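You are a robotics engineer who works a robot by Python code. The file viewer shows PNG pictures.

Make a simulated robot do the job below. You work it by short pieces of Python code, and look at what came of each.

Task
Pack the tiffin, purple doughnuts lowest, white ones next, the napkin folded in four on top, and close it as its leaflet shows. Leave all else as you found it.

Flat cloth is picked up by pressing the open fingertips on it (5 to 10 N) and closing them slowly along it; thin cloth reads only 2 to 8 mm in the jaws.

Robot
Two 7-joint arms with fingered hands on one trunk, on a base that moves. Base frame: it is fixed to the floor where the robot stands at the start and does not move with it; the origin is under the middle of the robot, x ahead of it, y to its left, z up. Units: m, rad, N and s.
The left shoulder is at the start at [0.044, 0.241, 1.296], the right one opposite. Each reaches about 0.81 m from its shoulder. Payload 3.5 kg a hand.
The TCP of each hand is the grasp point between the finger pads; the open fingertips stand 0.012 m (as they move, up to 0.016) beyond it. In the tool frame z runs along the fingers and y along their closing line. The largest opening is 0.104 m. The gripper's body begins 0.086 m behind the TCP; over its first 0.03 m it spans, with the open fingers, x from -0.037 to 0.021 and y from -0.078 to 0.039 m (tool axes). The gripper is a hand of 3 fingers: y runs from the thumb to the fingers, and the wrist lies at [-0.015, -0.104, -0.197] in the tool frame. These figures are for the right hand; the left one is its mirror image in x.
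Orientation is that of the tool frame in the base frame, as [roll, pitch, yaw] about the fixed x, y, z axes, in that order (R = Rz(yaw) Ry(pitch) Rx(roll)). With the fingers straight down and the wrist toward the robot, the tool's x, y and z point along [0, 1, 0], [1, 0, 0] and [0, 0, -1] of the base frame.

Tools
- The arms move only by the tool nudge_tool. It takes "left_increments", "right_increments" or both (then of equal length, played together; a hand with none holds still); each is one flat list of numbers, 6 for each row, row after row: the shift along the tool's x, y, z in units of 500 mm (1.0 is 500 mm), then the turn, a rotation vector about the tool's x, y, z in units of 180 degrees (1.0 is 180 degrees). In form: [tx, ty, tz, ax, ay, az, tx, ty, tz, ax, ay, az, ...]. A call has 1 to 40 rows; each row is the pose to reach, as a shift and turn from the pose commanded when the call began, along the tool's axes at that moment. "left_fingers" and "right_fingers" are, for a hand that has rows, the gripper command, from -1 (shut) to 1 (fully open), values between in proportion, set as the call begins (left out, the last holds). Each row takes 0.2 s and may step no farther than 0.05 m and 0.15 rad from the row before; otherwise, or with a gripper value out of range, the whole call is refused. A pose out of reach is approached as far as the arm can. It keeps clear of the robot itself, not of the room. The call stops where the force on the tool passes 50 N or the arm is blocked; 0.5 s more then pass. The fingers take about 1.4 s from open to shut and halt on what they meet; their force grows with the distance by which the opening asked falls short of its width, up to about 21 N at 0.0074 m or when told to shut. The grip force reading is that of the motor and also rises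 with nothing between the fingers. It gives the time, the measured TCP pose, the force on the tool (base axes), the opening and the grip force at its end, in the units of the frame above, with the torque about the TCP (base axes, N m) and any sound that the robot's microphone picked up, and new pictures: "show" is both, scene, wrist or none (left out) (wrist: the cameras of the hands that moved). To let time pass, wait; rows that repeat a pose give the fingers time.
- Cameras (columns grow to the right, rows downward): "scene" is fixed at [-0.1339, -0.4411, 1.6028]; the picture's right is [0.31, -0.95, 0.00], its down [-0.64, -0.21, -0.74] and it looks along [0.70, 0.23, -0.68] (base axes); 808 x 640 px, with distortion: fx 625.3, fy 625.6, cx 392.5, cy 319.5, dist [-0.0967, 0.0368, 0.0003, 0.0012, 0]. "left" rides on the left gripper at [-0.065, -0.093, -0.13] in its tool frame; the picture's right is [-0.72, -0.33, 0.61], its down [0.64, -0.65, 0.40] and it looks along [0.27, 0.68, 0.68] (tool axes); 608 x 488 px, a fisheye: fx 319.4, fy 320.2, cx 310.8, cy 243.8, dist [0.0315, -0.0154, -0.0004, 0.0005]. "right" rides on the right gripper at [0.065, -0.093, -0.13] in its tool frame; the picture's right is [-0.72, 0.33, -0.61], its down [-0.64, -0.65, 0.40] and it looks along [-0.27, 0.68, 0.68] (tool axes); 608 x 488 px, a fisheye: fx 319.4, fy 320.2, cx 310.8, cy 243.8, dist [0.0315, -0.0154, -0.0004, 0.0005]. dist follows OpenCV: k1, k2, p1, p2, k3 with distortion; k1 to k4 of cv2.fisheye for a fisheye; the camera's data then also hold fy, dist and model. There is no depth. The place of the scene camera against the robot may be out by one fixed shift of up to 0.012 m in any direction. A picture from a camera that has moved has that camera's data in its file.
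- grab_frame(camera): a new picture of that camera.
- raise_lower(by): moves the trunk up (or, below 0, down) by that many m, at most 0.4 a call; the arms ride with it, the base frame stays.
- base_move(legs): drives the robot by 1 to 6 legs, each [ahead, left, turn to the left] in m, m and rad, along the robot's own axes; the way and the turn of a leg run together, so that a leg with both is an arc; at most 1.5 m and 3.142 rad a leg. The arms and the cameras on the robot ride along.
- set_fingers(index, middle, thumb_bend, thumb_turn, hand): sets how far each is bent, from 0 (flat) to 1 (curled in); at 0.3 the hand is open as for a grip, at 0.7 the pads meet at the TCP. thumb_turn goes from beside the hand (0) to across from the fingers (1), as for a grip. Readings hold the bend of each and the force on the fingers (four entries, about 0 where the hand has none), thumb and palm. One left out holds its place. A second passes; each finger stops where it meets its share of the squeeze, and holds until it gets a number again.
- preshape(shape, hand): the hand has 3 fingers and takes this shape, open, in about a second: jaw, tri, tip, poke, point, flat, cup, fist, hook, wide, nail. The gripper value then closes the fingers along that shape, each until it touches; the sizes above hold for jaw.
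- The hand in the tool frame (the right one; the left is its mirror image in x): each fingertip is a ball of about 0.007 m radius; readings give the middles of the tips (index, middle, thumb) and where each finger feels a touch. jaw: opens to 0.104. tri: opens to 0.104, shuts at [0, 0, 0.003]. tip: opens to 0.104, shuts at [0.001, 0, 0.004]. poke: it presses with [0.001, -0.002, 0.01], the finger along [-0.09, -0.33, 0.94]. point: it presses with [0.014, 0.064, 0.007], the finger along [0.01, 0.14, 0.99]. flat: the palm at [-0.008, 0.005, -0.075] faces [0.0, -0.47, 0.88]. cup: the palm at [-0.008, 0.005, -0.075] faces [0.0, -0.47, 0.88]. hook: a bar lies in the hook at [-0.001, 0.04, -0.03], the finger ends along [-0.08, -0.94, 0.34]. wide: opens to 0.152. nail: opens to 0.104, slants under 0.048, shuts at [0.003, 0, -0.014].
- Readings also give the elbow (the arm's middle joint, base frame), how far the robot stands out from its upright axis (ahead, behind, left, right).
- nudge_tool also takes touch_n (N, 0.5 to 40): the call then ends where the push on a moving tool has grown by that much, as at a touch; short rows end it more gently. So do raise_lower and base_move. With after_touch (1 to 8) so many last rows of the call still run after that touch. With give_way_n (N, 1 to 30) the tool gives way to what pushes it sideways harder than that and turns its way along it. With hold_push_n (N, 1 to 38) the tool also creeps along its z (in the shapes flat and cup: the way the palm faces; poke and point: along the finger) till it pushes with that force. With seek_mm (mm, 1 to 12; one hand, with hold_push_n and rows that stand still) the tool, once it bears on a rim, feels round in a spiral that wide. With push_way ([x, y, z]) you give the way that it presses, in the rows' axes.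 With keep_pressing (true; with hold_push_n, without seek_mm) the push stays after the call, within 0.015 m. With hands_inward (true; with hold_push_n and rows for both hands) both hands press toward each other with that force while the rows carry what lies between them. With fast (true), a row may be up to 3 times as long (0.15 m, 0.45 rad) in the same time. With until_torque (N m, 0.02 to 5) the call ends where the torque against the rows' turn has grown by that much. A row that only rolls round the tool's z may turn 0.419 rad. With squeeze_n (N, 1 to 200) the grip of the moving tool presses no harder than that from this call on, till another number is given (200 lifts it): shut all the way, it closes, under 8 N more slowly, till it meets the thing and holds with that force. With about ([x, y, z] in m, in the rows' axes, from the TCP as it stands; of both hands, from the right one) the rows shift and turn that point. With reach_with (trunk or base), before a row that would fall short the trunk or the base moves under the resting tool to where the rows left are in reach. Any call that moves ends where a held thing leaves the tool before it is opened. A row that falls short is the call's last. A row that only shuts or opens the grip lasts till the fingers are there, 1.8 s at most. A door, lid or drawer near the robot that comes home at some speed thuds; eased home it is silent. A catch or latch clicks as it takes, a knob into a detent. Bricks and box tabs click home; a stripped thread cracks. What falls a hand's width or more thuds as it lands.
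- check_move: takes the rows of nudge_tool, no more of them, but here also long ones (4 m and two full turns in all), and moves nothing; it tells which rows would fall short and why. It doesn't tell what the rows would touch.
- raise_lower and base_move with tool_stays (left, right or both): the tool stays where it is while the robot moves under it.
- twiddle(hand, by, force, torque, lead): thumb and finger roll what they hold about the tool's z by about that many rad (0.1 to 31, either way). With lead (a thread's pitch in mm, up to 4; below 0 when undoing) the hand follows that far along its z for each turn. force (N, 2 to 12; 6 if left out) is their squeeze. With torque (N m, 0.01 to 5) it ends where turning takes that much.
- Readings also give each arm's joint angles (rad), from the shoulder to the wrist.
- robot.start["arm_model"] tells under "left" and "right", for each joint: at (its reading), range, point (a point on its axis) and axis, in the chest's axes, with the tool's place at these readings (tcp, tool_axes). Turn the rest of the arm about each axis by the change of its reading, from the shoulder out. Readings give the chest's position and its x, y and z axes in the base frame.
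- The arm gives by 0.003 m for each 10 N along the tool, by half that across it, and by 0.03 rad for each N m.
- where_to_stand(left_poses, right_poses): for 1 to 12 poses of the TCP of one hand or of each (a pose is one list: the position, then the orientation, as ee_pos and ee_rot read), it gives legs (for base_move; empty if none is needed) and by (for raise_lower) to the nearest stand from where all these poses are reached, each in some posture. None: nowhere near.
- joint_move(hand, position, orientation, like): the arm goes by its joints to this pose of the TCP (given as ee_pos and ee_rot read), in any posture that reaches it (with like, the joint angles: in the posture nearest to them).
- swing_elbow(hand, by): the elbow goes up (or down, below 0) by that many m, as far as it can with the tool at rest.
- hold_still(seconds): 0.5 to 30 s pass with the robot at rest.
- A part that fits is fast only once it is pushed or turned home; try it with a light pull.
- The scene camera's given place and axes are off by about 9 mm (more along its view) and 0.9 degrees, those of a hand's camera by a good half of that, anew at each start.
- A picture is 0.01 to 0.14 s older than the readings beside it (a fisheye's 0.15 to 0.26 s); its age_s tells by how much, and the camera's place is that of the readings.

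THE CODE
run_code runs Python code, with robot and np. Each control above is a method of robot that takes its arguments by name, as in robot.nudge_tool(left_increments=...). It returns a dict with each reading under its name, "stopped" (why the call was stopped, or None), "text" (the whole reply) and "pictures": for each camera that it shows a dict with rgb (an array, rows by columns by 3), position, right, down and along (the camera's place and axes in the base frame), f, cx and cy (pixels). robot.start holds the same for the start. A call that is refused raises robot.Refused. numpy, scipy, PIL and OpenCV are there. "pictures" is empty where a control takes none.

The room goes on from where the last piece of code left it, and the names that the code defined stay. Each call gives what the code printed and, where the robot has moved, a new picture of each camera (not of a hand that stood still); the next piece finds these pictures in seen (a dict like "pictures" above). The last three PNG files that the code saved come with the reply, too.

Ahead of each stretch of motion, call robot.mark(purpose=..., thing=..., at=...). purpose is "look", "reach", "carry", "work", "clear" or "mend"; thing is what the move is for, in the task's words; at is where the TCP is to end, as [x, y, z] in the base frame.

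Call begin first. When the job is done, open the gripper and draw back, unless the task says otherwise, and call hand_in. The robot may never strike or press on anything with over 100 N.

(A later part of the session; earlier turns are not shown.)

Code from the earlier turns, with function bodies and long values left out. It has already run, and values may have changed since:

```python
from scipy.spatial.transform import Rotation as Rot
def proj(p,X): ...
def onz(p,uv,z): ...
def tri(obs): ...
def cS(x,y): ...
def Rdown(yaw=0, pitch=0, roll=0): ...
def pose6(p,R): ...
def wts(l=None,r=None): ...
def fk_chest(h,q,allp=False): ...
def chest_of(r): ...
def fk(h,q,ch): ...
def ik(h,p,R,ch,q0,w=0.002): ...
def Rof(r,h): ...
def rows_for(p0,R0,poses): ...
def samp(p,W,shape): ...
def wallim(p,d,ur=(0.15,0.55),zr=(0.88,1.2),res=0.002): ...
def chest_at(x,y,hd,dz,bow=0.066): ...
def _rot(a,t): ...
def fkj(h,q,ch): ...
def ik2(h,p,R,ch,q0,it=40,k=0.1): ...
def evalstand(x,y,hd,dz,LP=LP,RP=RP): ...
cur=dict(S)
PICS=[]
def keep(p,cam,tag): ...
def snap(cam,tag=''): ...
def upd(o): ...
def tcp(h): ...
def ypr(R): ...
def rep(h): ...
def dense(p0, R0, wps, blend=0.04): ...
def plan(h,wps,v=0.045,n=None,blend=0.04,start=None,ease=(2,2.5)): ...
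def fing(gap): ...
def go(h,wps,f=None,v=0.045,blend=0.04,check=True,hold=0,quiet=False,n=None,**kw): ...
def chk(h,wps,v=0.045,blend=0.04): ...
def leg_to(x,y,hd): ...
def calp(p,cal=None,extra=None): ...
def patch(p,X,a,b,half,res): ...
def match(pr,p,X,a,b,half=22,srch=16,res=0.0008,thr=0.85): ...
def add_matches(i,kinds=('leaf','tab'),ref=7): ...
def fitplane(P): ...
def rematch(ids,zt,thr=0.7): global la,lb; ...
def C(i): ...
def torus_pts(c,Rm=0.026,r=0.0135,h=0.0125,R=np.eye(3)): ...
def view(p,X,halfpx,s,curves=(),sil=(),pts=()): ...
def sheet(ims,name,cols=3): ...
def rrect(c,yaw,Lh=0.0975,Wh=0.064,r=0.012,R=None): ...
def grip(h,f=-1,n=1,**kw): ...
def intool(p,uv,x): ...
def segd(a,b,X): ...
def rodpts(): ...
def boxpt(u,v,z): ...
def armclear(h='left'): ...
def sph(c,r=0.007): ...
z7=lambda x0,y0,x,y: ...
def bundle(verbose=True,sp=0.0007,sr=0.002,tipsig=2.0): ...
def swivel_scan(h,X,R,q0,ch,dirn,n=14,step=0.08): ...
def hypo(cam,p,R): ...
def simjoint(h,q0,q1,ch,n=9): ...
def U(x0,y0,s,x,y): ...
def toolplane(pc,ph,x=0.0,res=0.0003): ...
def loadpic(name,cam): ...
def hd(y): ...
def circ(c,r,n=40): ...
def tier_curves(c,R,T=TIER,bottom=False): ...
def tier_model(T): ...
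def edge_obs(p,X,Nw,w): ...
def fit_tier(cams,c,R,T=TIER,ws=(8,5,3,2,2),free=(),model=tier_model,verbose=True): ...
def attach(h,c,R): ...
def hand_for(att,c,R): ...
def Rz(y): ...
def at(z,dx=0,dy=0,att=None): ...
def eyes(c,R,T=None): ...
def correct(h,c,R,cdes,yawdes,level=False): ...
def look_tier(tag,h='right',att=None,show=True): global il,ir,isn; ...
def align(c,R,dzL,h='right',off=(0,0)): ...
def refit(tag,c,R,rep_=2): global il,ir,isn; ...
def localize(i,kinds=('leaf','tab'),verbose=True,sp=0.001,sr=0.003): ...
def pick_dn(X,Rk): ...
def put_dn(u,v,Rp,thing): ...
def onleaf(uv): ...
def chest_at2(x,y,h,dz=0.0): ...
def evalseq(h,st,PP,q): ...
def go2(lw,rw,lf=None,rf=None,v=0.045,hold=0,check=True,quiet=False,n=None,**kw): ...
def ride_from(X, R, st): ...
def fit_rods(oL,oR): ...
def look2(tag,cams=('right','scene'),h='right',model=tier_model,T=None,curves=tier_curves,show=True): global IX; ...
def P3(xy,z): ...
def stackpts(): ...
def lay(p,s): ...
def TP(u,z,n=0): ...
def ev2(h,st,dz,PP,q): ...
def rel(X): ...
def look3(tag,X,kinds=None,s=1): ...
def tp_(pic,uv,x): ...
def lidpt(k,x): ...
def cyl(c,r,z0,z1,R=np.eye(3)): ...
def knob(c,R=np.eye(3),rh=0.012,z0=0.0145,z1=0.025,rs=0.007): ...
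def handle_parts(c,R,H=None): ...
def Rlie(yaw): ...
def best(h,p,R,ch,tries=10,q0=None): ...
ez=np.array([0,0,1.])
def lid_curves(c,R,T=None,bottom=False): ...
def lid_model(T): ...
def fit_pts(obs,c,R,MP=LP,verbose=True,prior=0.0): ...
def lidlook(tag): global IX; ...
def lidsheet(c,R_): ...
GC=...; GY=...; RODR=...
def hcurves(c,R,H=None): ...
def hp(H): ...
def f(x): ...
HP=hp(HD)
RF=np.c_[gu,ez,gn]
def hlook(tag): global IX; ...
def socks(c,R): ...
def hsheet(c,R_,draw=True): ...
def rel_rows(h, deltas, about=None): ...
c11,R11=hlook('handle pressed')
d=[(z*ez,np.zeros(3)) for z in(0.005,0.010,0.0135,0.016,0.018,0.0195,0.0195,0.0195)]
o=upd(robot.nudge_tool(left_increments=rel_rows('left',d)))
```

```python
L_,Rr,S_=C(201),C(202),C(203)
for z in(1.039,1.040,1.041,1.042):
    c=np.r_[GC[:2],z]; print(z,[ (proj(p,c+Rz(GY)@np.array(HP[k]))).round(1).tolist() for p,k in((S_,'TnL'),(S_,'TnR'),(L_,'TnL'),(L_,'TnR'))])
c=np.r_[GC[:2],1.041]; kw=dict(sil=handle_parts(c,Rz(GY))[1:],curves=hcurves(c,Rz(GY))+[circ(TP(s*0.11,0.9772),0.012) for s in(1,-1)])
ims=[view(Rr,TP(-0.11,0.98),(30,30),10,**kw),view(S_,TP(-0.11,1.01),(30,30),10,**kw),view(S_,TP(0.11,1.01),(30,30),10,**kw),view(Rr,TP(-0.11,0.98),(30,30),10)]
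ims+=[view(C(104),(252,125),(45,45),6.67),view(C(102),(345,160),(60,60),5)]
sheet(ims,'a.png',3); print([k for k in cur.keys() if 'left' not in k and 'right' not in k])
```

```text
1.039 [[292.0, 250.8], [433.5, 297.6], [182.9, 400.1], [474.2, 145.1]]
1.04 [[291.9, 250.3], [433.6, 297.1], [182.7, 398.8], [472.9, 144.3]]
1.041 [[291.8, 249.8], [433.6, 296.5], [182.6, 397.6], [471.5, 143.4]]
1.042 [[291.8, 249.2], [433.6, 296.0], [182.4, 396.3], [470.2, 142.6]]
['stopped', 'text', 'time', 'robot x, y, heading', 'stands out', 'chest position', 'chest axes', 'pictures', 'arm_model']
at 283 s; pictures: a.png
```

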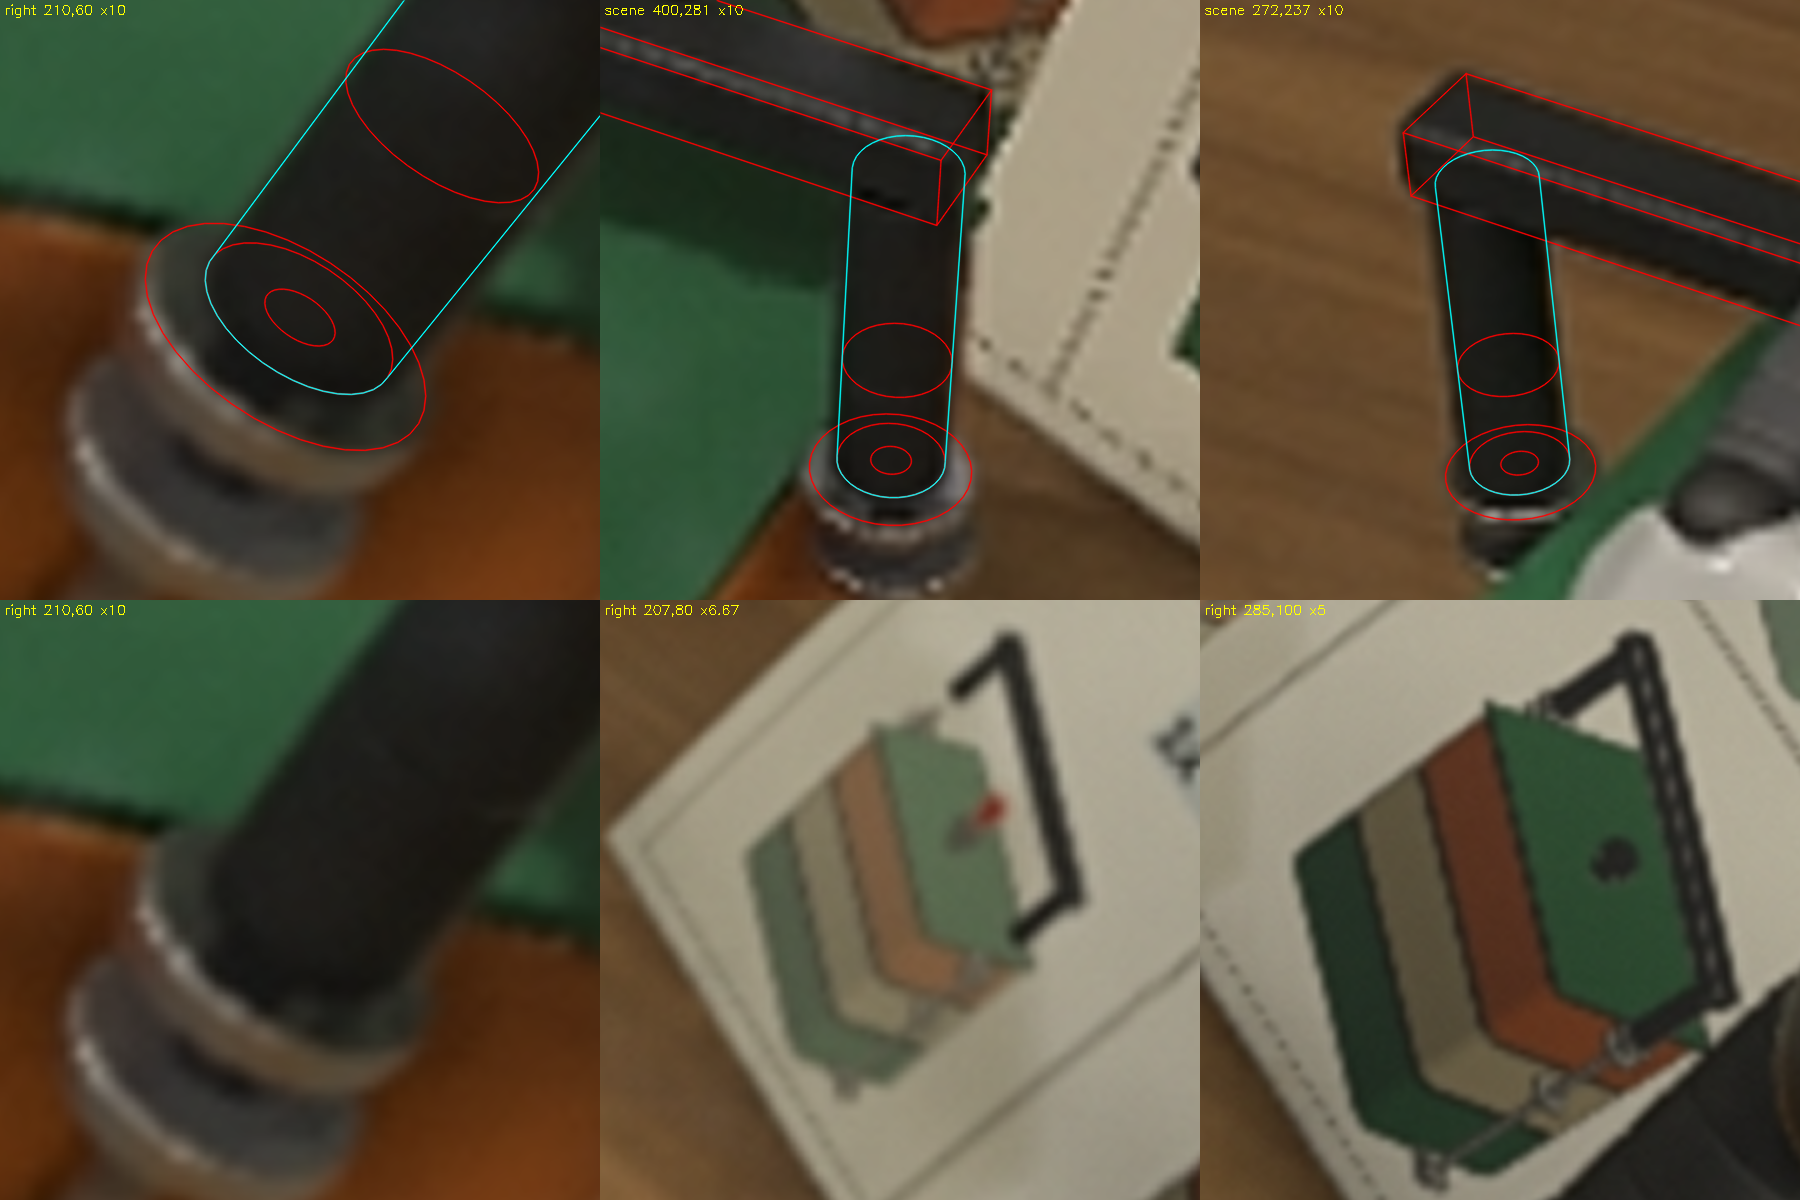

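```python
robot.mark(purpose='work',thing='handle onto the rods',at=list(TP(0,1.04)))
d=[(z*ez,np.zeros(3)) for z in(0.004,0.010,0.015,0.016)]
o=upd(robot.nudge_tool(left_increments=rel_rows('left',d))); rep('left'); print(cur['left_touch'])
c14,R14=hlook('handle clear'); c14=np.r_[GC[:2],1.0645]; R14=Rz(GY); hsheet(c14,R14)
```

```text
left t=284.5 stop: None | p [ 0.5273 -0.1901  1.068 ] ypr [-112.68   87.13  102.42] F [-0.9, 0.1, -0.7] M [0.04, -0.01, 0.0] gap 0.0063 grip 13.0 ff [6.9, 5.3, 0.0, 0.0, 12.9, 0.0] elbow [0.3816, 0.1372, 1.0024] q [ 1.21  0.29 -1.69  1.88  1.92  1.65 -1.59]
    ["left joints allow a turn about the tool's z of: [1.571, -2.094]"]
[[-0.0071, 0.0077, 0.004], [0.0124, 0.0062, 0.0059], [0.0001, -0.0067, 0.0031]]
localize 207 left 19 med 0.15 [ 0.0003 -0.0001  0.0001 -0.0011  0.0001 -0.0007]
localize 208 right 77 med 0.11 [-0.0001  0.0009  0.0004  0.0001 -0.0029 -0.0021]
sock-rod (u,n,z) [array([0.   , 0.   , 0.005]), array([0.   , 0.   , 0.005])]
at 285 s; pictures: scene, left, a.png
```

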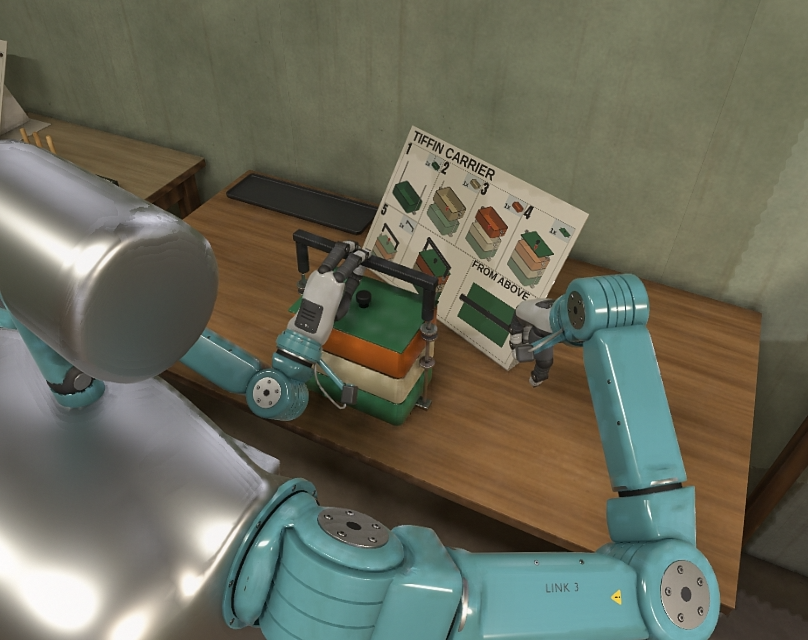

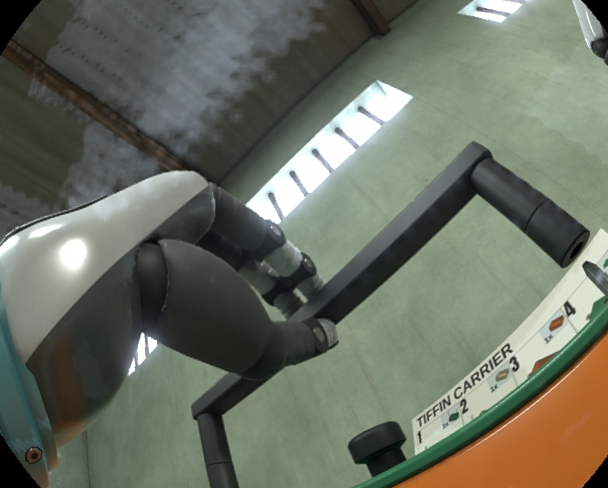

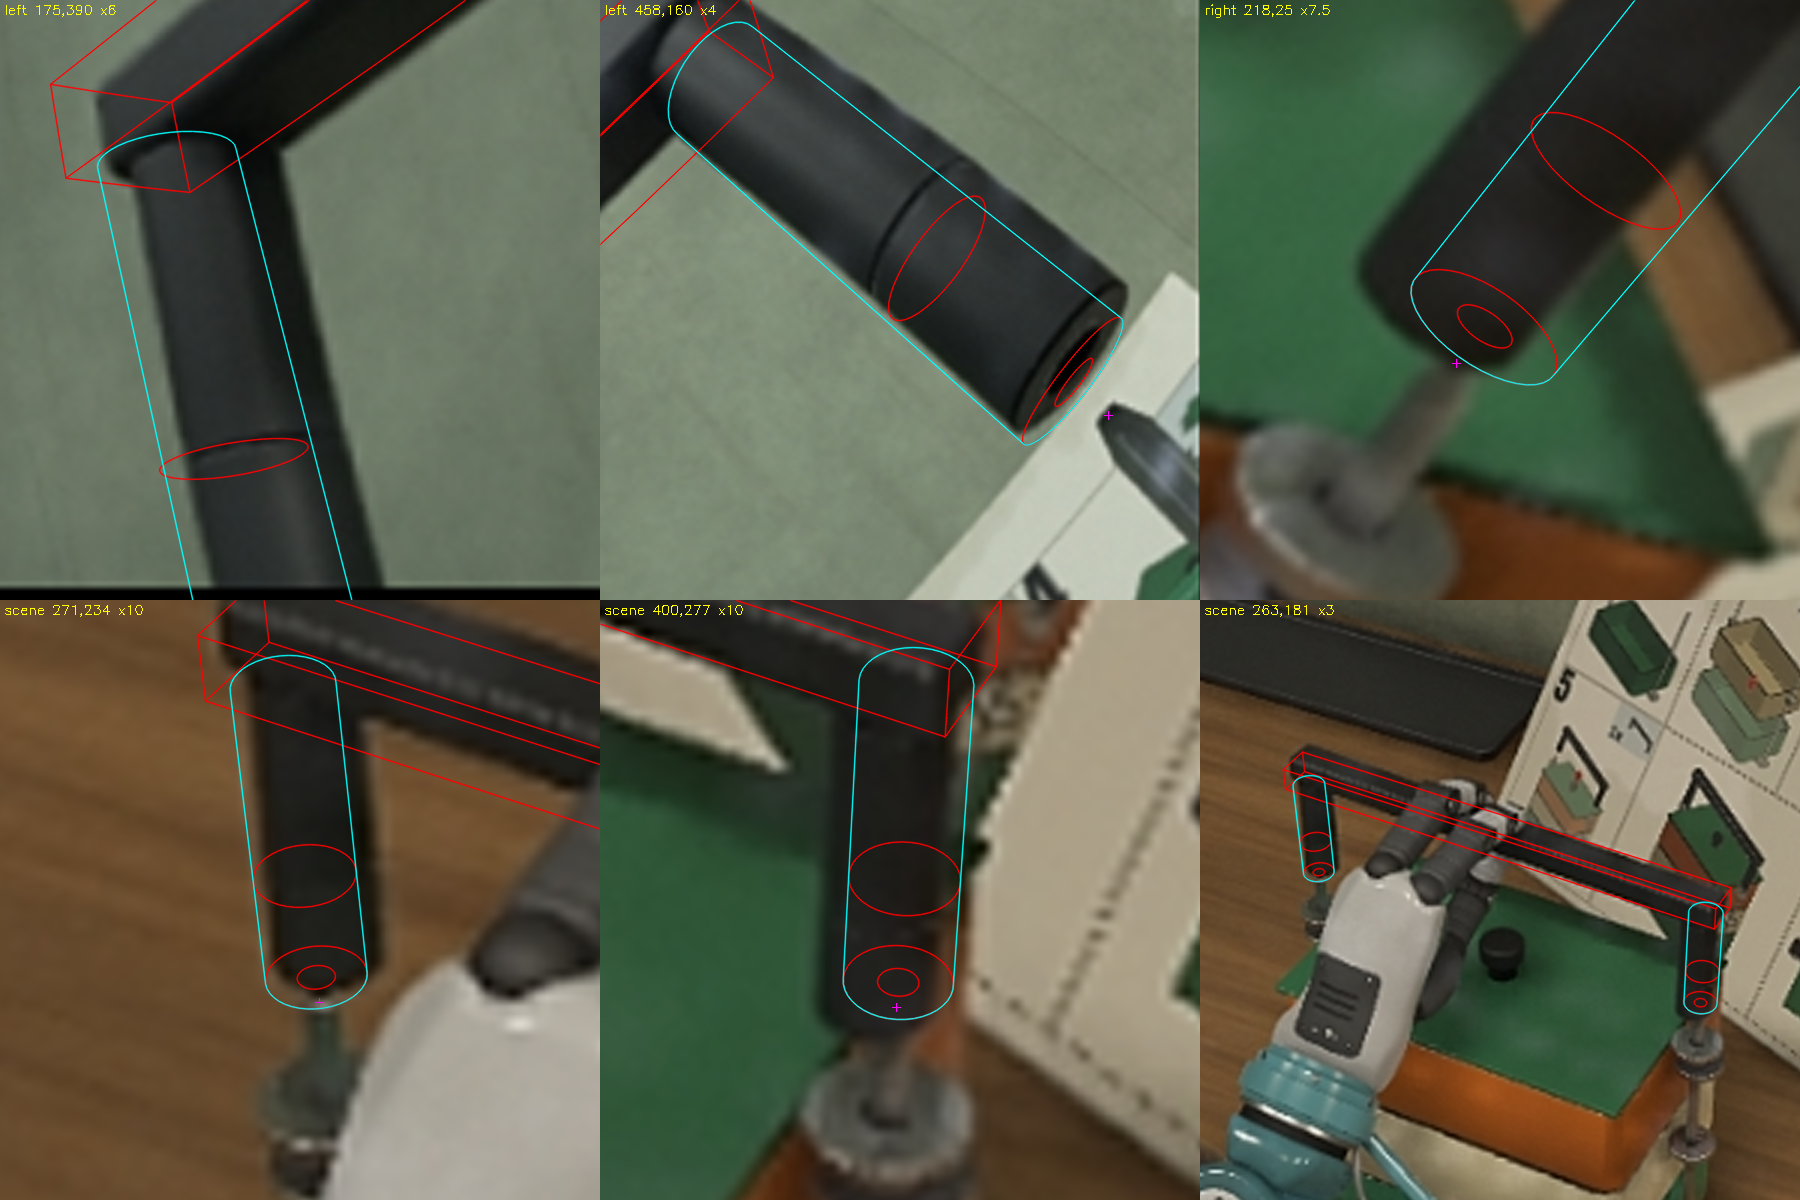

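```python
L_,Rr,S_=[C(i) for i in IX]
ob=[(L_,'TnL',U(175,390,6,95,97)),(L_,'BnL',U(175,390,6,112,175)),(L_,'GL',U(175,390,6,264,450)),(L_,'SR',U(458,160,4,472,359)),(L_,'GR',U(458,160,4,322,226)),(L_,'TnR',(473,141)),(Rr,'SR',U(218,25,7.5,235,310)),(S_,'SL',U(271,234,10,327,362)),(S_,'SR',U(400,277,10,273,403))]
c15,R15=fit_pts(ob,c14,R14,HP); A6=attach('left',c15,R15); print(A6[0],np.degrees(Rot.from_matrix(A6[1]@(RF.T@Rz(GY)).T).as_rotvec()).round(1))
rr=tri([(Rr,U(218,25,7.5,256,362)),(L_,U(458,160,4,505,413))]); print(rr,RODR)
hsheet(c15,R15)
```

```text
fit [ 0.5329 -0.1898  1.0648] [-12.02   1.91  -0.07] [ 0.1 -1.2 -0.5  1.1  0.4 -0.1  0.1 -0.6  0.5  0.7 -0.2  0.1 -0.2 -0.7  0.2 -0.   0.5  0. ]
[ 0.0011 -0.0033  0.0055] [ 2.5 -1.8 -2.9]
(array([ 0.5137, -0.2983,  0.9978]), [[0.1, -0.2], [0.3, 0.1]]) [ 0.5138 -0.2984  0.9975]
sock-rod (u,n,z) [array([0.0002, 0.004 , 0.0052]), array([ 0.0004, -0.006 ,  0.0055])]
at 285 s; pictures: a.png
```

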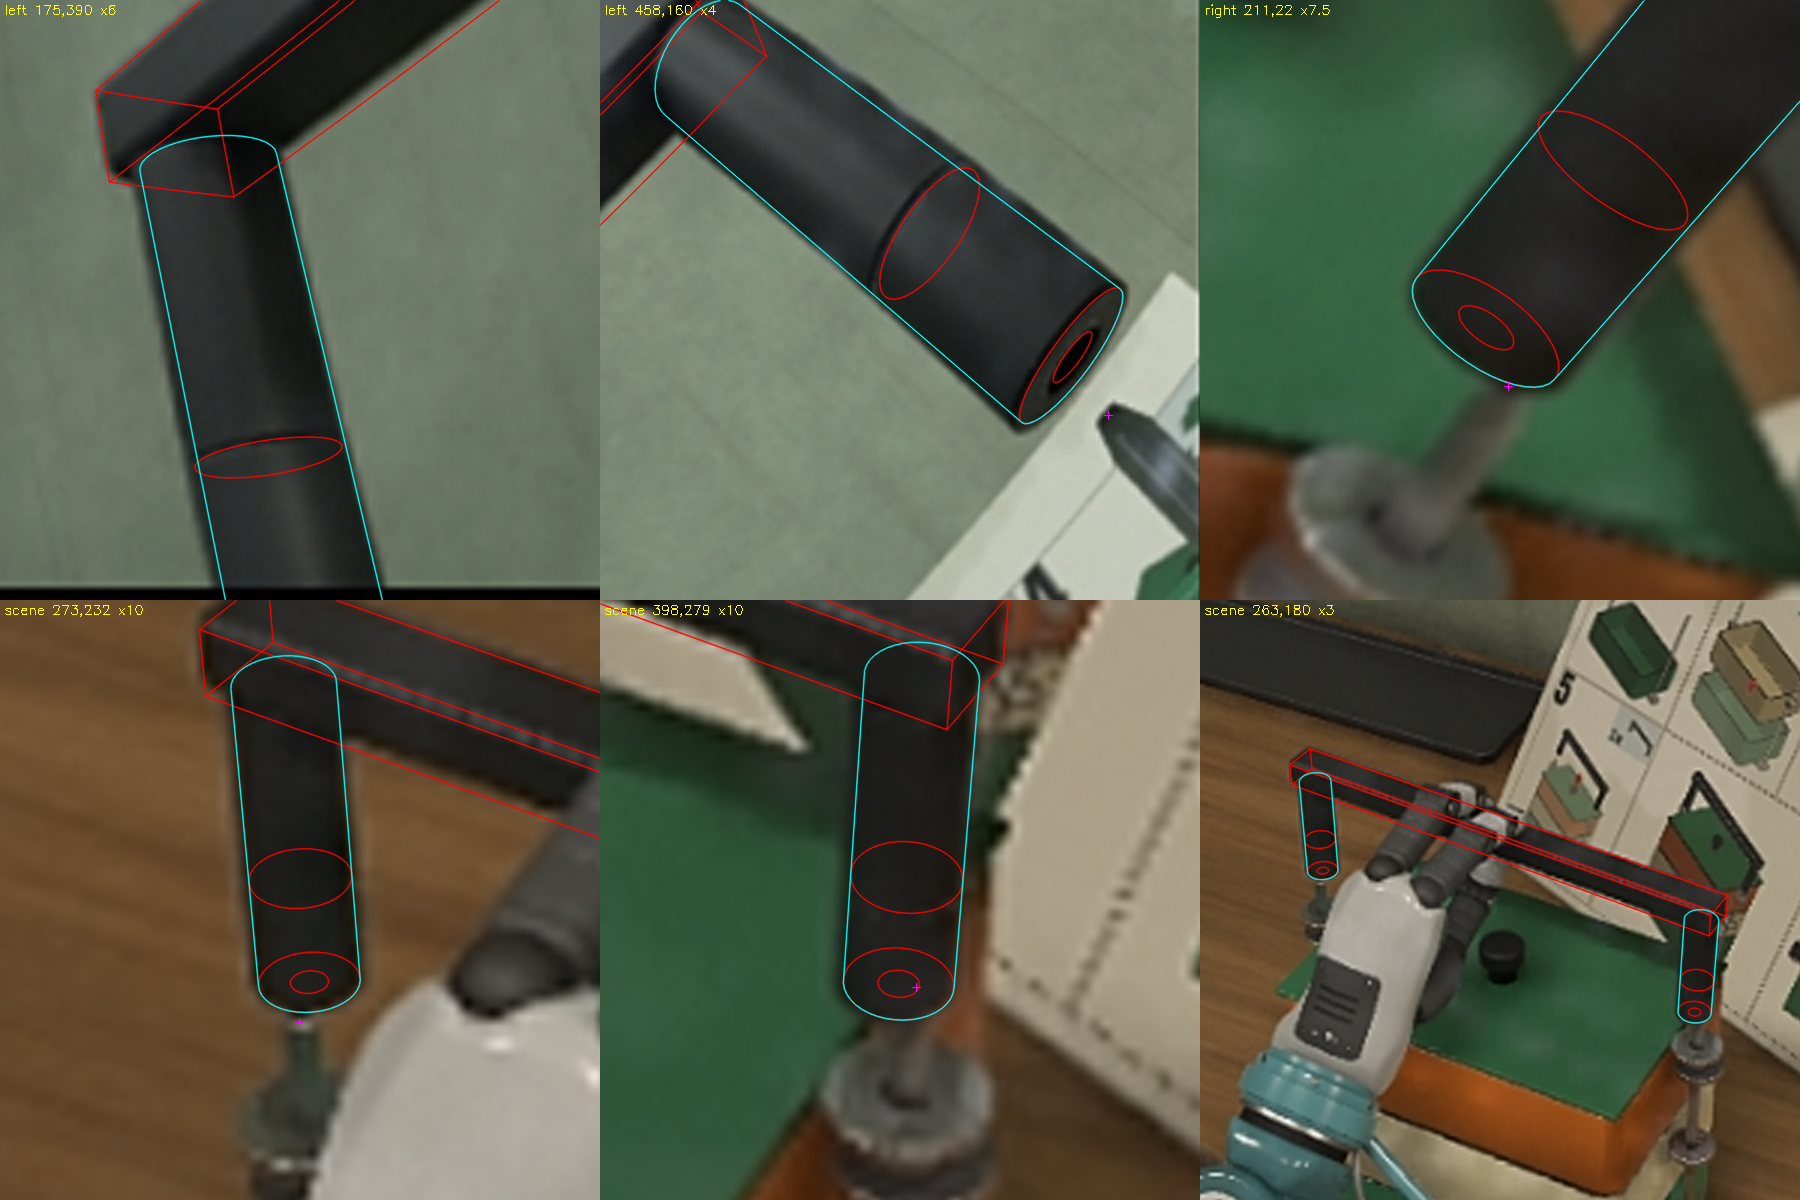

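```python
m=0.5*sum(socks(c15,R15)); rv=np.degrees(Rot.from_matrix(Rz(GY)@R15.T).as_rotvec()); dp=np.r_[GC[:2]-m[:2],0]; print(rv,dp)
d=[(dp*0.6,rv*0.6),(dp,rv),(dp-0.002*ez,rv),(dp-0.005*ez,rv),(dp-0.009*ez,rv),(dp-0.014*ez,rv)]
o=upd(robot.nudge_tool(left_increments=rel_rows('left',d,m),touch_n=4)); rep('left'); print(cur['left_touch'])
c16,R16=hlook('handle on2'); c16=np.r_[GC[:2],1.0508]; hsheet(c16,Rz(GY))
```

```text
[-0.2892 -1.8933  2.6007] [ 0.0009 -0.0004  0.    ]
left t=286.1 stop: None | p [ 0.5255 -0.19    1.0519] ypr [-143.36   86.24  135.46] F [-0.9, 1.1, -1.2] M [0.02, -0.02, 0.0] gap 0.0062 grip 12.9 ff [7.1, 5.3, 0.0, 0.1, 12.8, 0.0] elbow [0.3787, 0.1267, 0.9927] q [ 1.19  0.25 -1.72  1.8   1.87  1.7  -1.57]
    ["left joints allow a turn about the tool's z of: [1.571, -1.92]"]
[[-0.0066, 0.007, 0.0042], [0.0121, 0.0065, 0.0054], [-0.0003, -0.0066, 0.0034]]
localize 210 few 0
localize 211 right 78 med 0.11 [-0.0001  0.0009  0.0004 -0.     -0.0028 -0.0022]
sock-rod (u,n,z) [array([ 0.    ,  0.    , -0.0087]), array([ 0.    ,  0.    , -0.0087])]
at 286 s; pictures: scene, left, a.png
```

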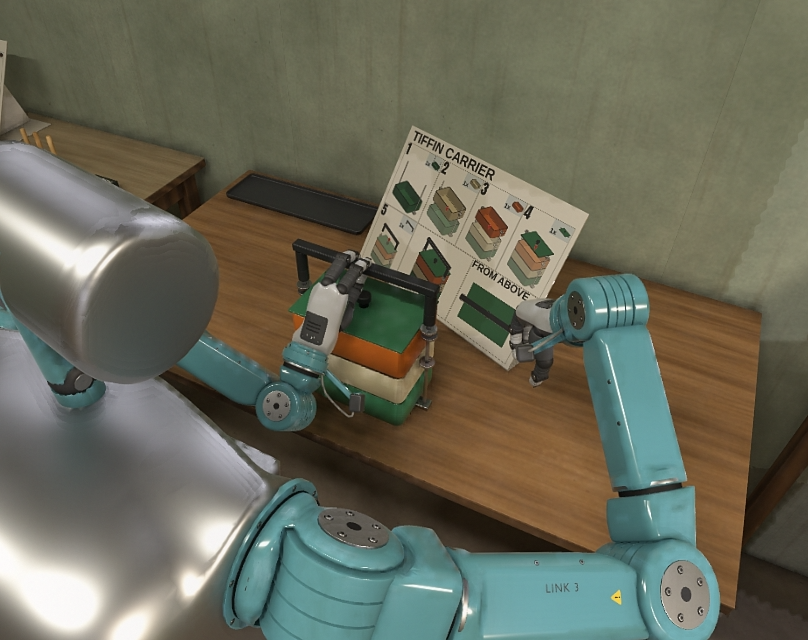

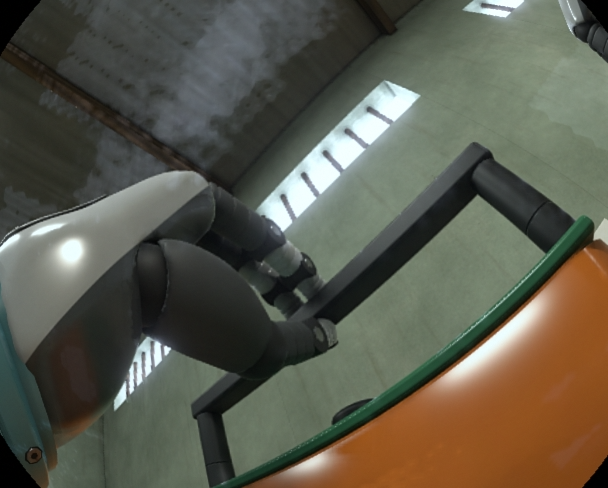

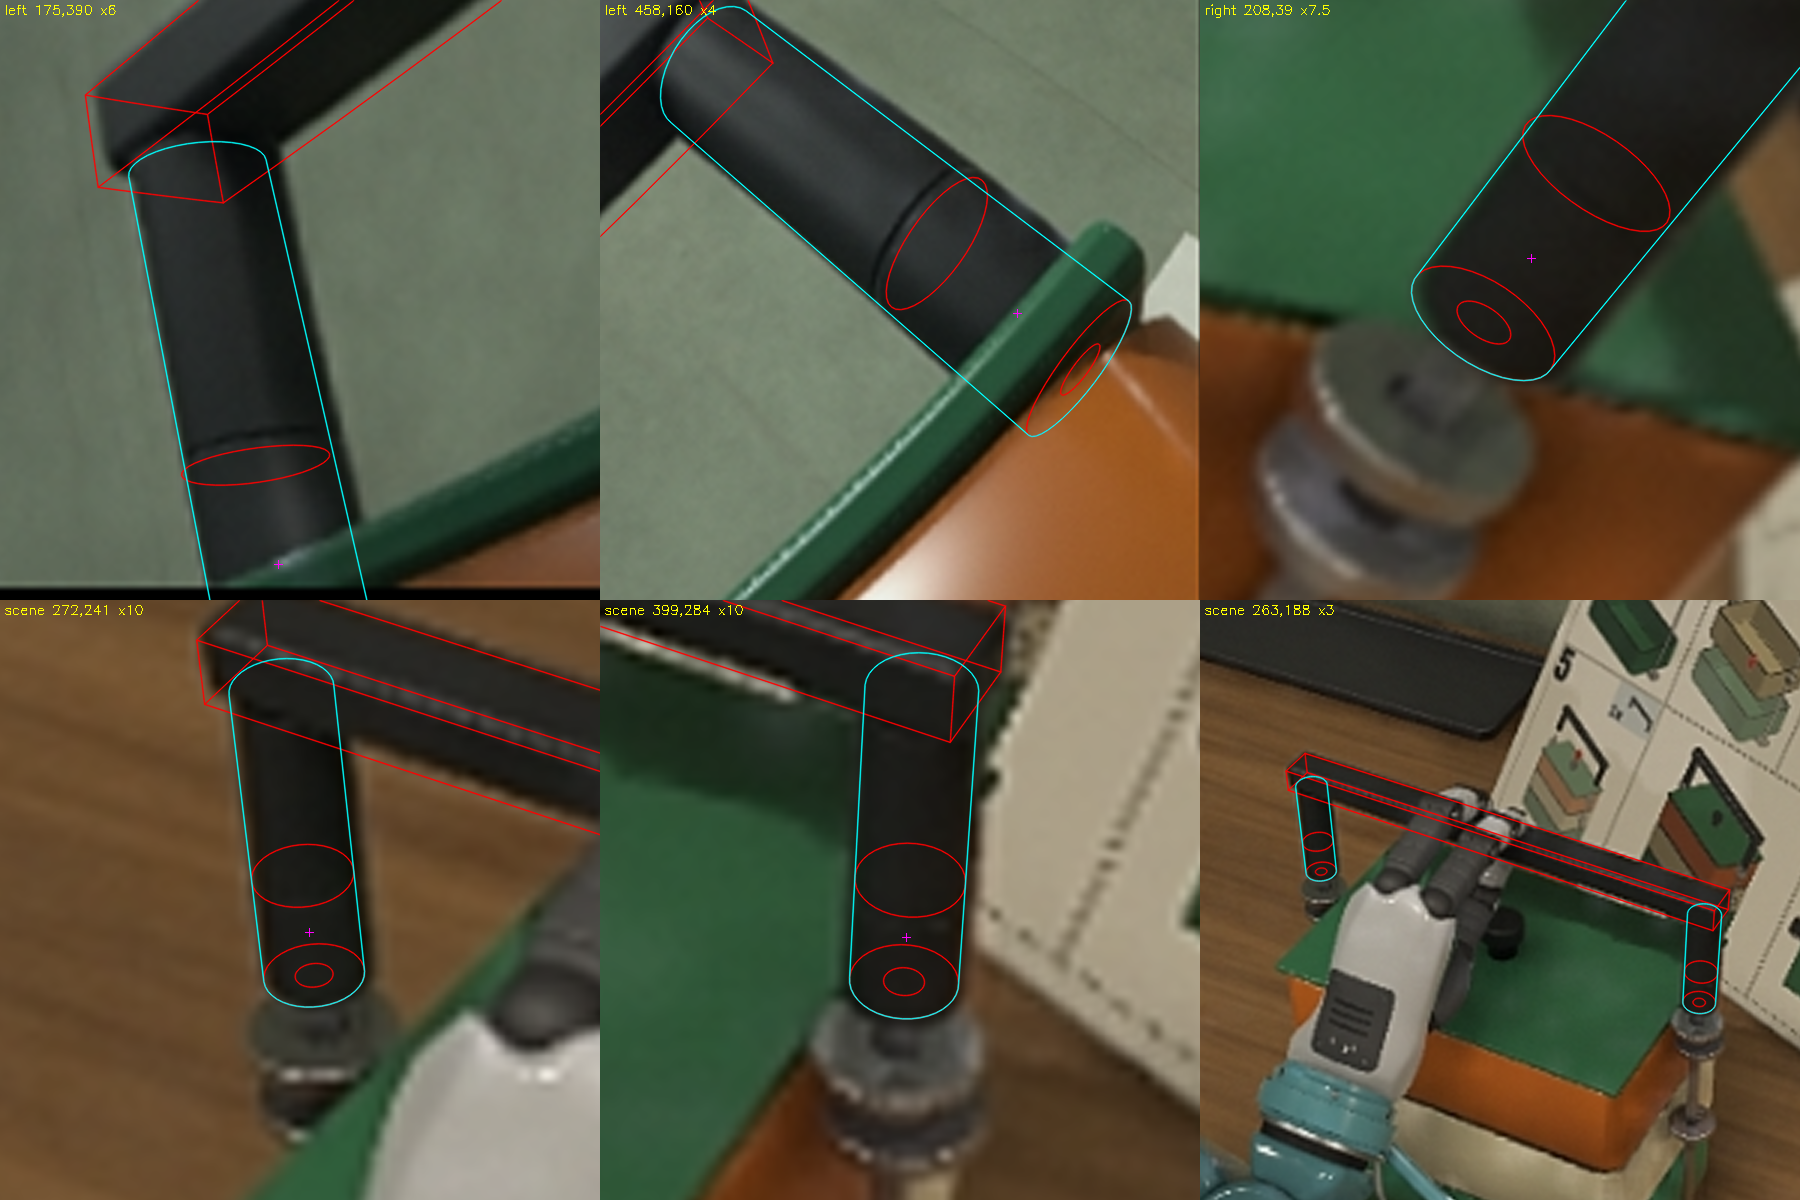

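```python
import inspect
rep('left'); rep('right')
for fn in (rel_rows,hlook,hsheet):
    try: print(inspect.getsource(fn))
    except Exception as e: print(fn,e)
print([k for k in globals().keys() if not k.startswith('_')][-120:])
```

```text
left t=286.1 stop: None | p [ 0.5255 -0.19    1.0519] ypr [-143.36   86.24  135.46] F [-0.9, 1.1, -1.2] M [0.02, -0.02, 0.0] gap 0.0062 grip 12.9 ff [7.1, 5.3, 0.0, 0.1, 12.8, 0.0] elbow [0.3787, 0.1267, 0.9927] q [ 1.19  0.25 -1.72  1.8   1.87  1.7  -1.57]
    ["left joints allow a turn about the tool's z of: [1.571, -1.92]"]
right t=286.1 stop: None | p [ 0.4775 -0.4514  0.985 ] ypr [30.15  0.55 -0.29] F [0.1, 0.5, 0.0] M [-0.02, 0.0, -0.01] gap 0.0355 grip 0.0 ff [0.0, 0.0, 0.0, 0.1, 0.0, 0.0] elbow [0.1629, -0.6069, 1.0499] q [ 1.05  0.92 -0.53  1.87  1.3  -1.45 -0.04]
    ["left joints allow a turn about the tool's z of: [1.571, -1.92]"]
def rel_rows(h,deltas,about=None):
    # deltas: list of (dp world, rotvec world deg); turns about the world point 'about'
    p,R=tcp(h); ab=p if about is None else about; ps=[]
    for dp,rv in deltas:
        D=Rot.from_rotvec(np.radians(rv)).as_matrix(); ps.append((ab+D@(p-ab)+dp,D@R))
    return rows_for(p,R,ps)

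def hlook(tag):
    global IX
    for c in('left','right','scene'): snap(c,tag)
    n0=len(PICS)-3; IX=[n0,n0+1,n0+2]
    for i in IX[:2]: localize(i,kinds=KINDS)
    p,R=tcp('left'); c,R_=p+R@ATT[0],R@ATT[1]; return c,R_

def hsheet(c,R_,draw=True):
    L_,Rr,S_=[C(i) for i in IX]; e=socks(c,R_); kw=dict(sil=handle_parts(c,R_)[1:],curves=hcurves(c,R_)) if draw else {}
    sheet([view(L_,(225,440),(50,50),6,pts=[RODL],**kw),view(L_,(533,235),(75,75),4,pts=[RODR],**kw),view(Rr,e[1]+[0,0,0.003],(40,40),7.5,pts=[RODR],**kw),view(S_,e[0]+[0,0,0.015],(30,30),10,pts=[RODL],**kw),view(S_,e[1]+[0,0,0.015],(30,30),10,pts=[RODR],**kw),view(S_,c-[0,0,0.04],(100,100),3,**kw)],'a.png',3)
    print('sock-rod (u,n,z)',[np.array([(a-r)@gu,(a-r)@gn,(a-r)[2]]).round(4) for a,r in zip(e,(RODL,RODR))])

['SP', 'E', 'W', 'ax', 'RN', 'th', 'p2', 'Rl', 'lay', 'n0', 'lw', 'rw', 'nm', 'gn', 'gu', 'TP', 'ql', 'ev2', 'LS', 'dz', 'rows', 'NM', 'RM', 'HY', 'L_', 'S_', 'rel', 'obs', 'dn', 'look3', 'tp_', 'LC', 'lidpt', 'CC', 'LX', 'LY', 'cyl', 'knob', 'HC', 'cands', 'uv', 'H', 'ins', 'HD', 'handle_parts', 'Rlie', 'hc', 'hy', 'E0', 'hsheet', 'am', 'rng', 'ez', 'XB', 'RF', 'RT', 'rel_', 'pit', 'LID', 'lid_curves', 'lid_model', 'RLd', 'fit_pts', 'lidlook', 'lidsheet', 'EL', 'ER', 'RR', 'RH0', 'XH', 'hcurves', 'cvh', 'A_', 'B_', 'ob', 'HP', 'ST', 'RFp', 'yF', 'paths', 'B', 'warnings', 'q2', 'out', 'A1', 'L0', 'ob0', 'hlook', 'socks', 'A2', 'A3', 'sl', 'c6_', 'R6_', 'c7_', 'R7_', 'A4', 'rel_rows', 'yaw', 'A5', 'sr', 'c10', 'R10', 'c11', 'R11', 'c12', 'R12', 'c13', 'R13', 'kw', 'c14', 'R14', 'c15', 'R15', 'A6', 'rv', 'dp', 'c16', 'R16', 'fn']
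at 286 s; pictures: none, as the robot has not moved
```

```python
from PIL import Image
c_,R_=hlook('prepress2')
hsheet(c_,R_,draw=False)
s=robot.grab_frame(camera='scene')
im=s['pictures']['scene']['rgb']
Image.fromarray(im).resize((1616,1280),Image.LANCZOS).save('b.png')
print(c_, c16)
print([(i,PICS[i].get('tag') if isinstance(PICS[i],dict) else PICS[i]) for i in range(0,30)] if isinstance(PICS[0],dict) else type(PICS[0]))
```

```text
localize 213 few 0
localize 214 right 78 med 0.11 [-0.0001  0.0009  0.0004 -0.     -0.0028 -0.0021]
sock-rod (u,n,z) [array([ 0.0007, -0.0039, -0.0117]), array([ 0.0008,  0.0036, -0.0111])]
[ 0.5302 -0.1887  1.0481] [ 0.5318 -0.1899  1.0508]
[(0, 'start'), (1, 'start'), (2, 'start'), (3, 'out'), (4, 'out'), (5, 'A0'), (6, 'A0'), (7, 'A0'), (8, 'over p1'), (9, 'over p1'), (10, 'p1 held'), (11, 'p1 held'), (12, 'p1 over box'), (13, 'p1 over box'), (14, 'p1 over box'), (15, 'p1 lift'), (16, 'p1 lift'), (17, 'p1 over box'), (18, 'p1 over box'), (19, 'p1 over box'), (20, 'p1 down'), (21, 'p1 down'), (22, 'over p2'), (23, 'over p2'), (24, 'p2 a'), (25, 'p2 a'), (26, 'p2 b'), (27, 'p2 over box'), (28, 'p2 over box'), (29, 'wait1')]
at 286 s; pictures: a.png, b.png
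```

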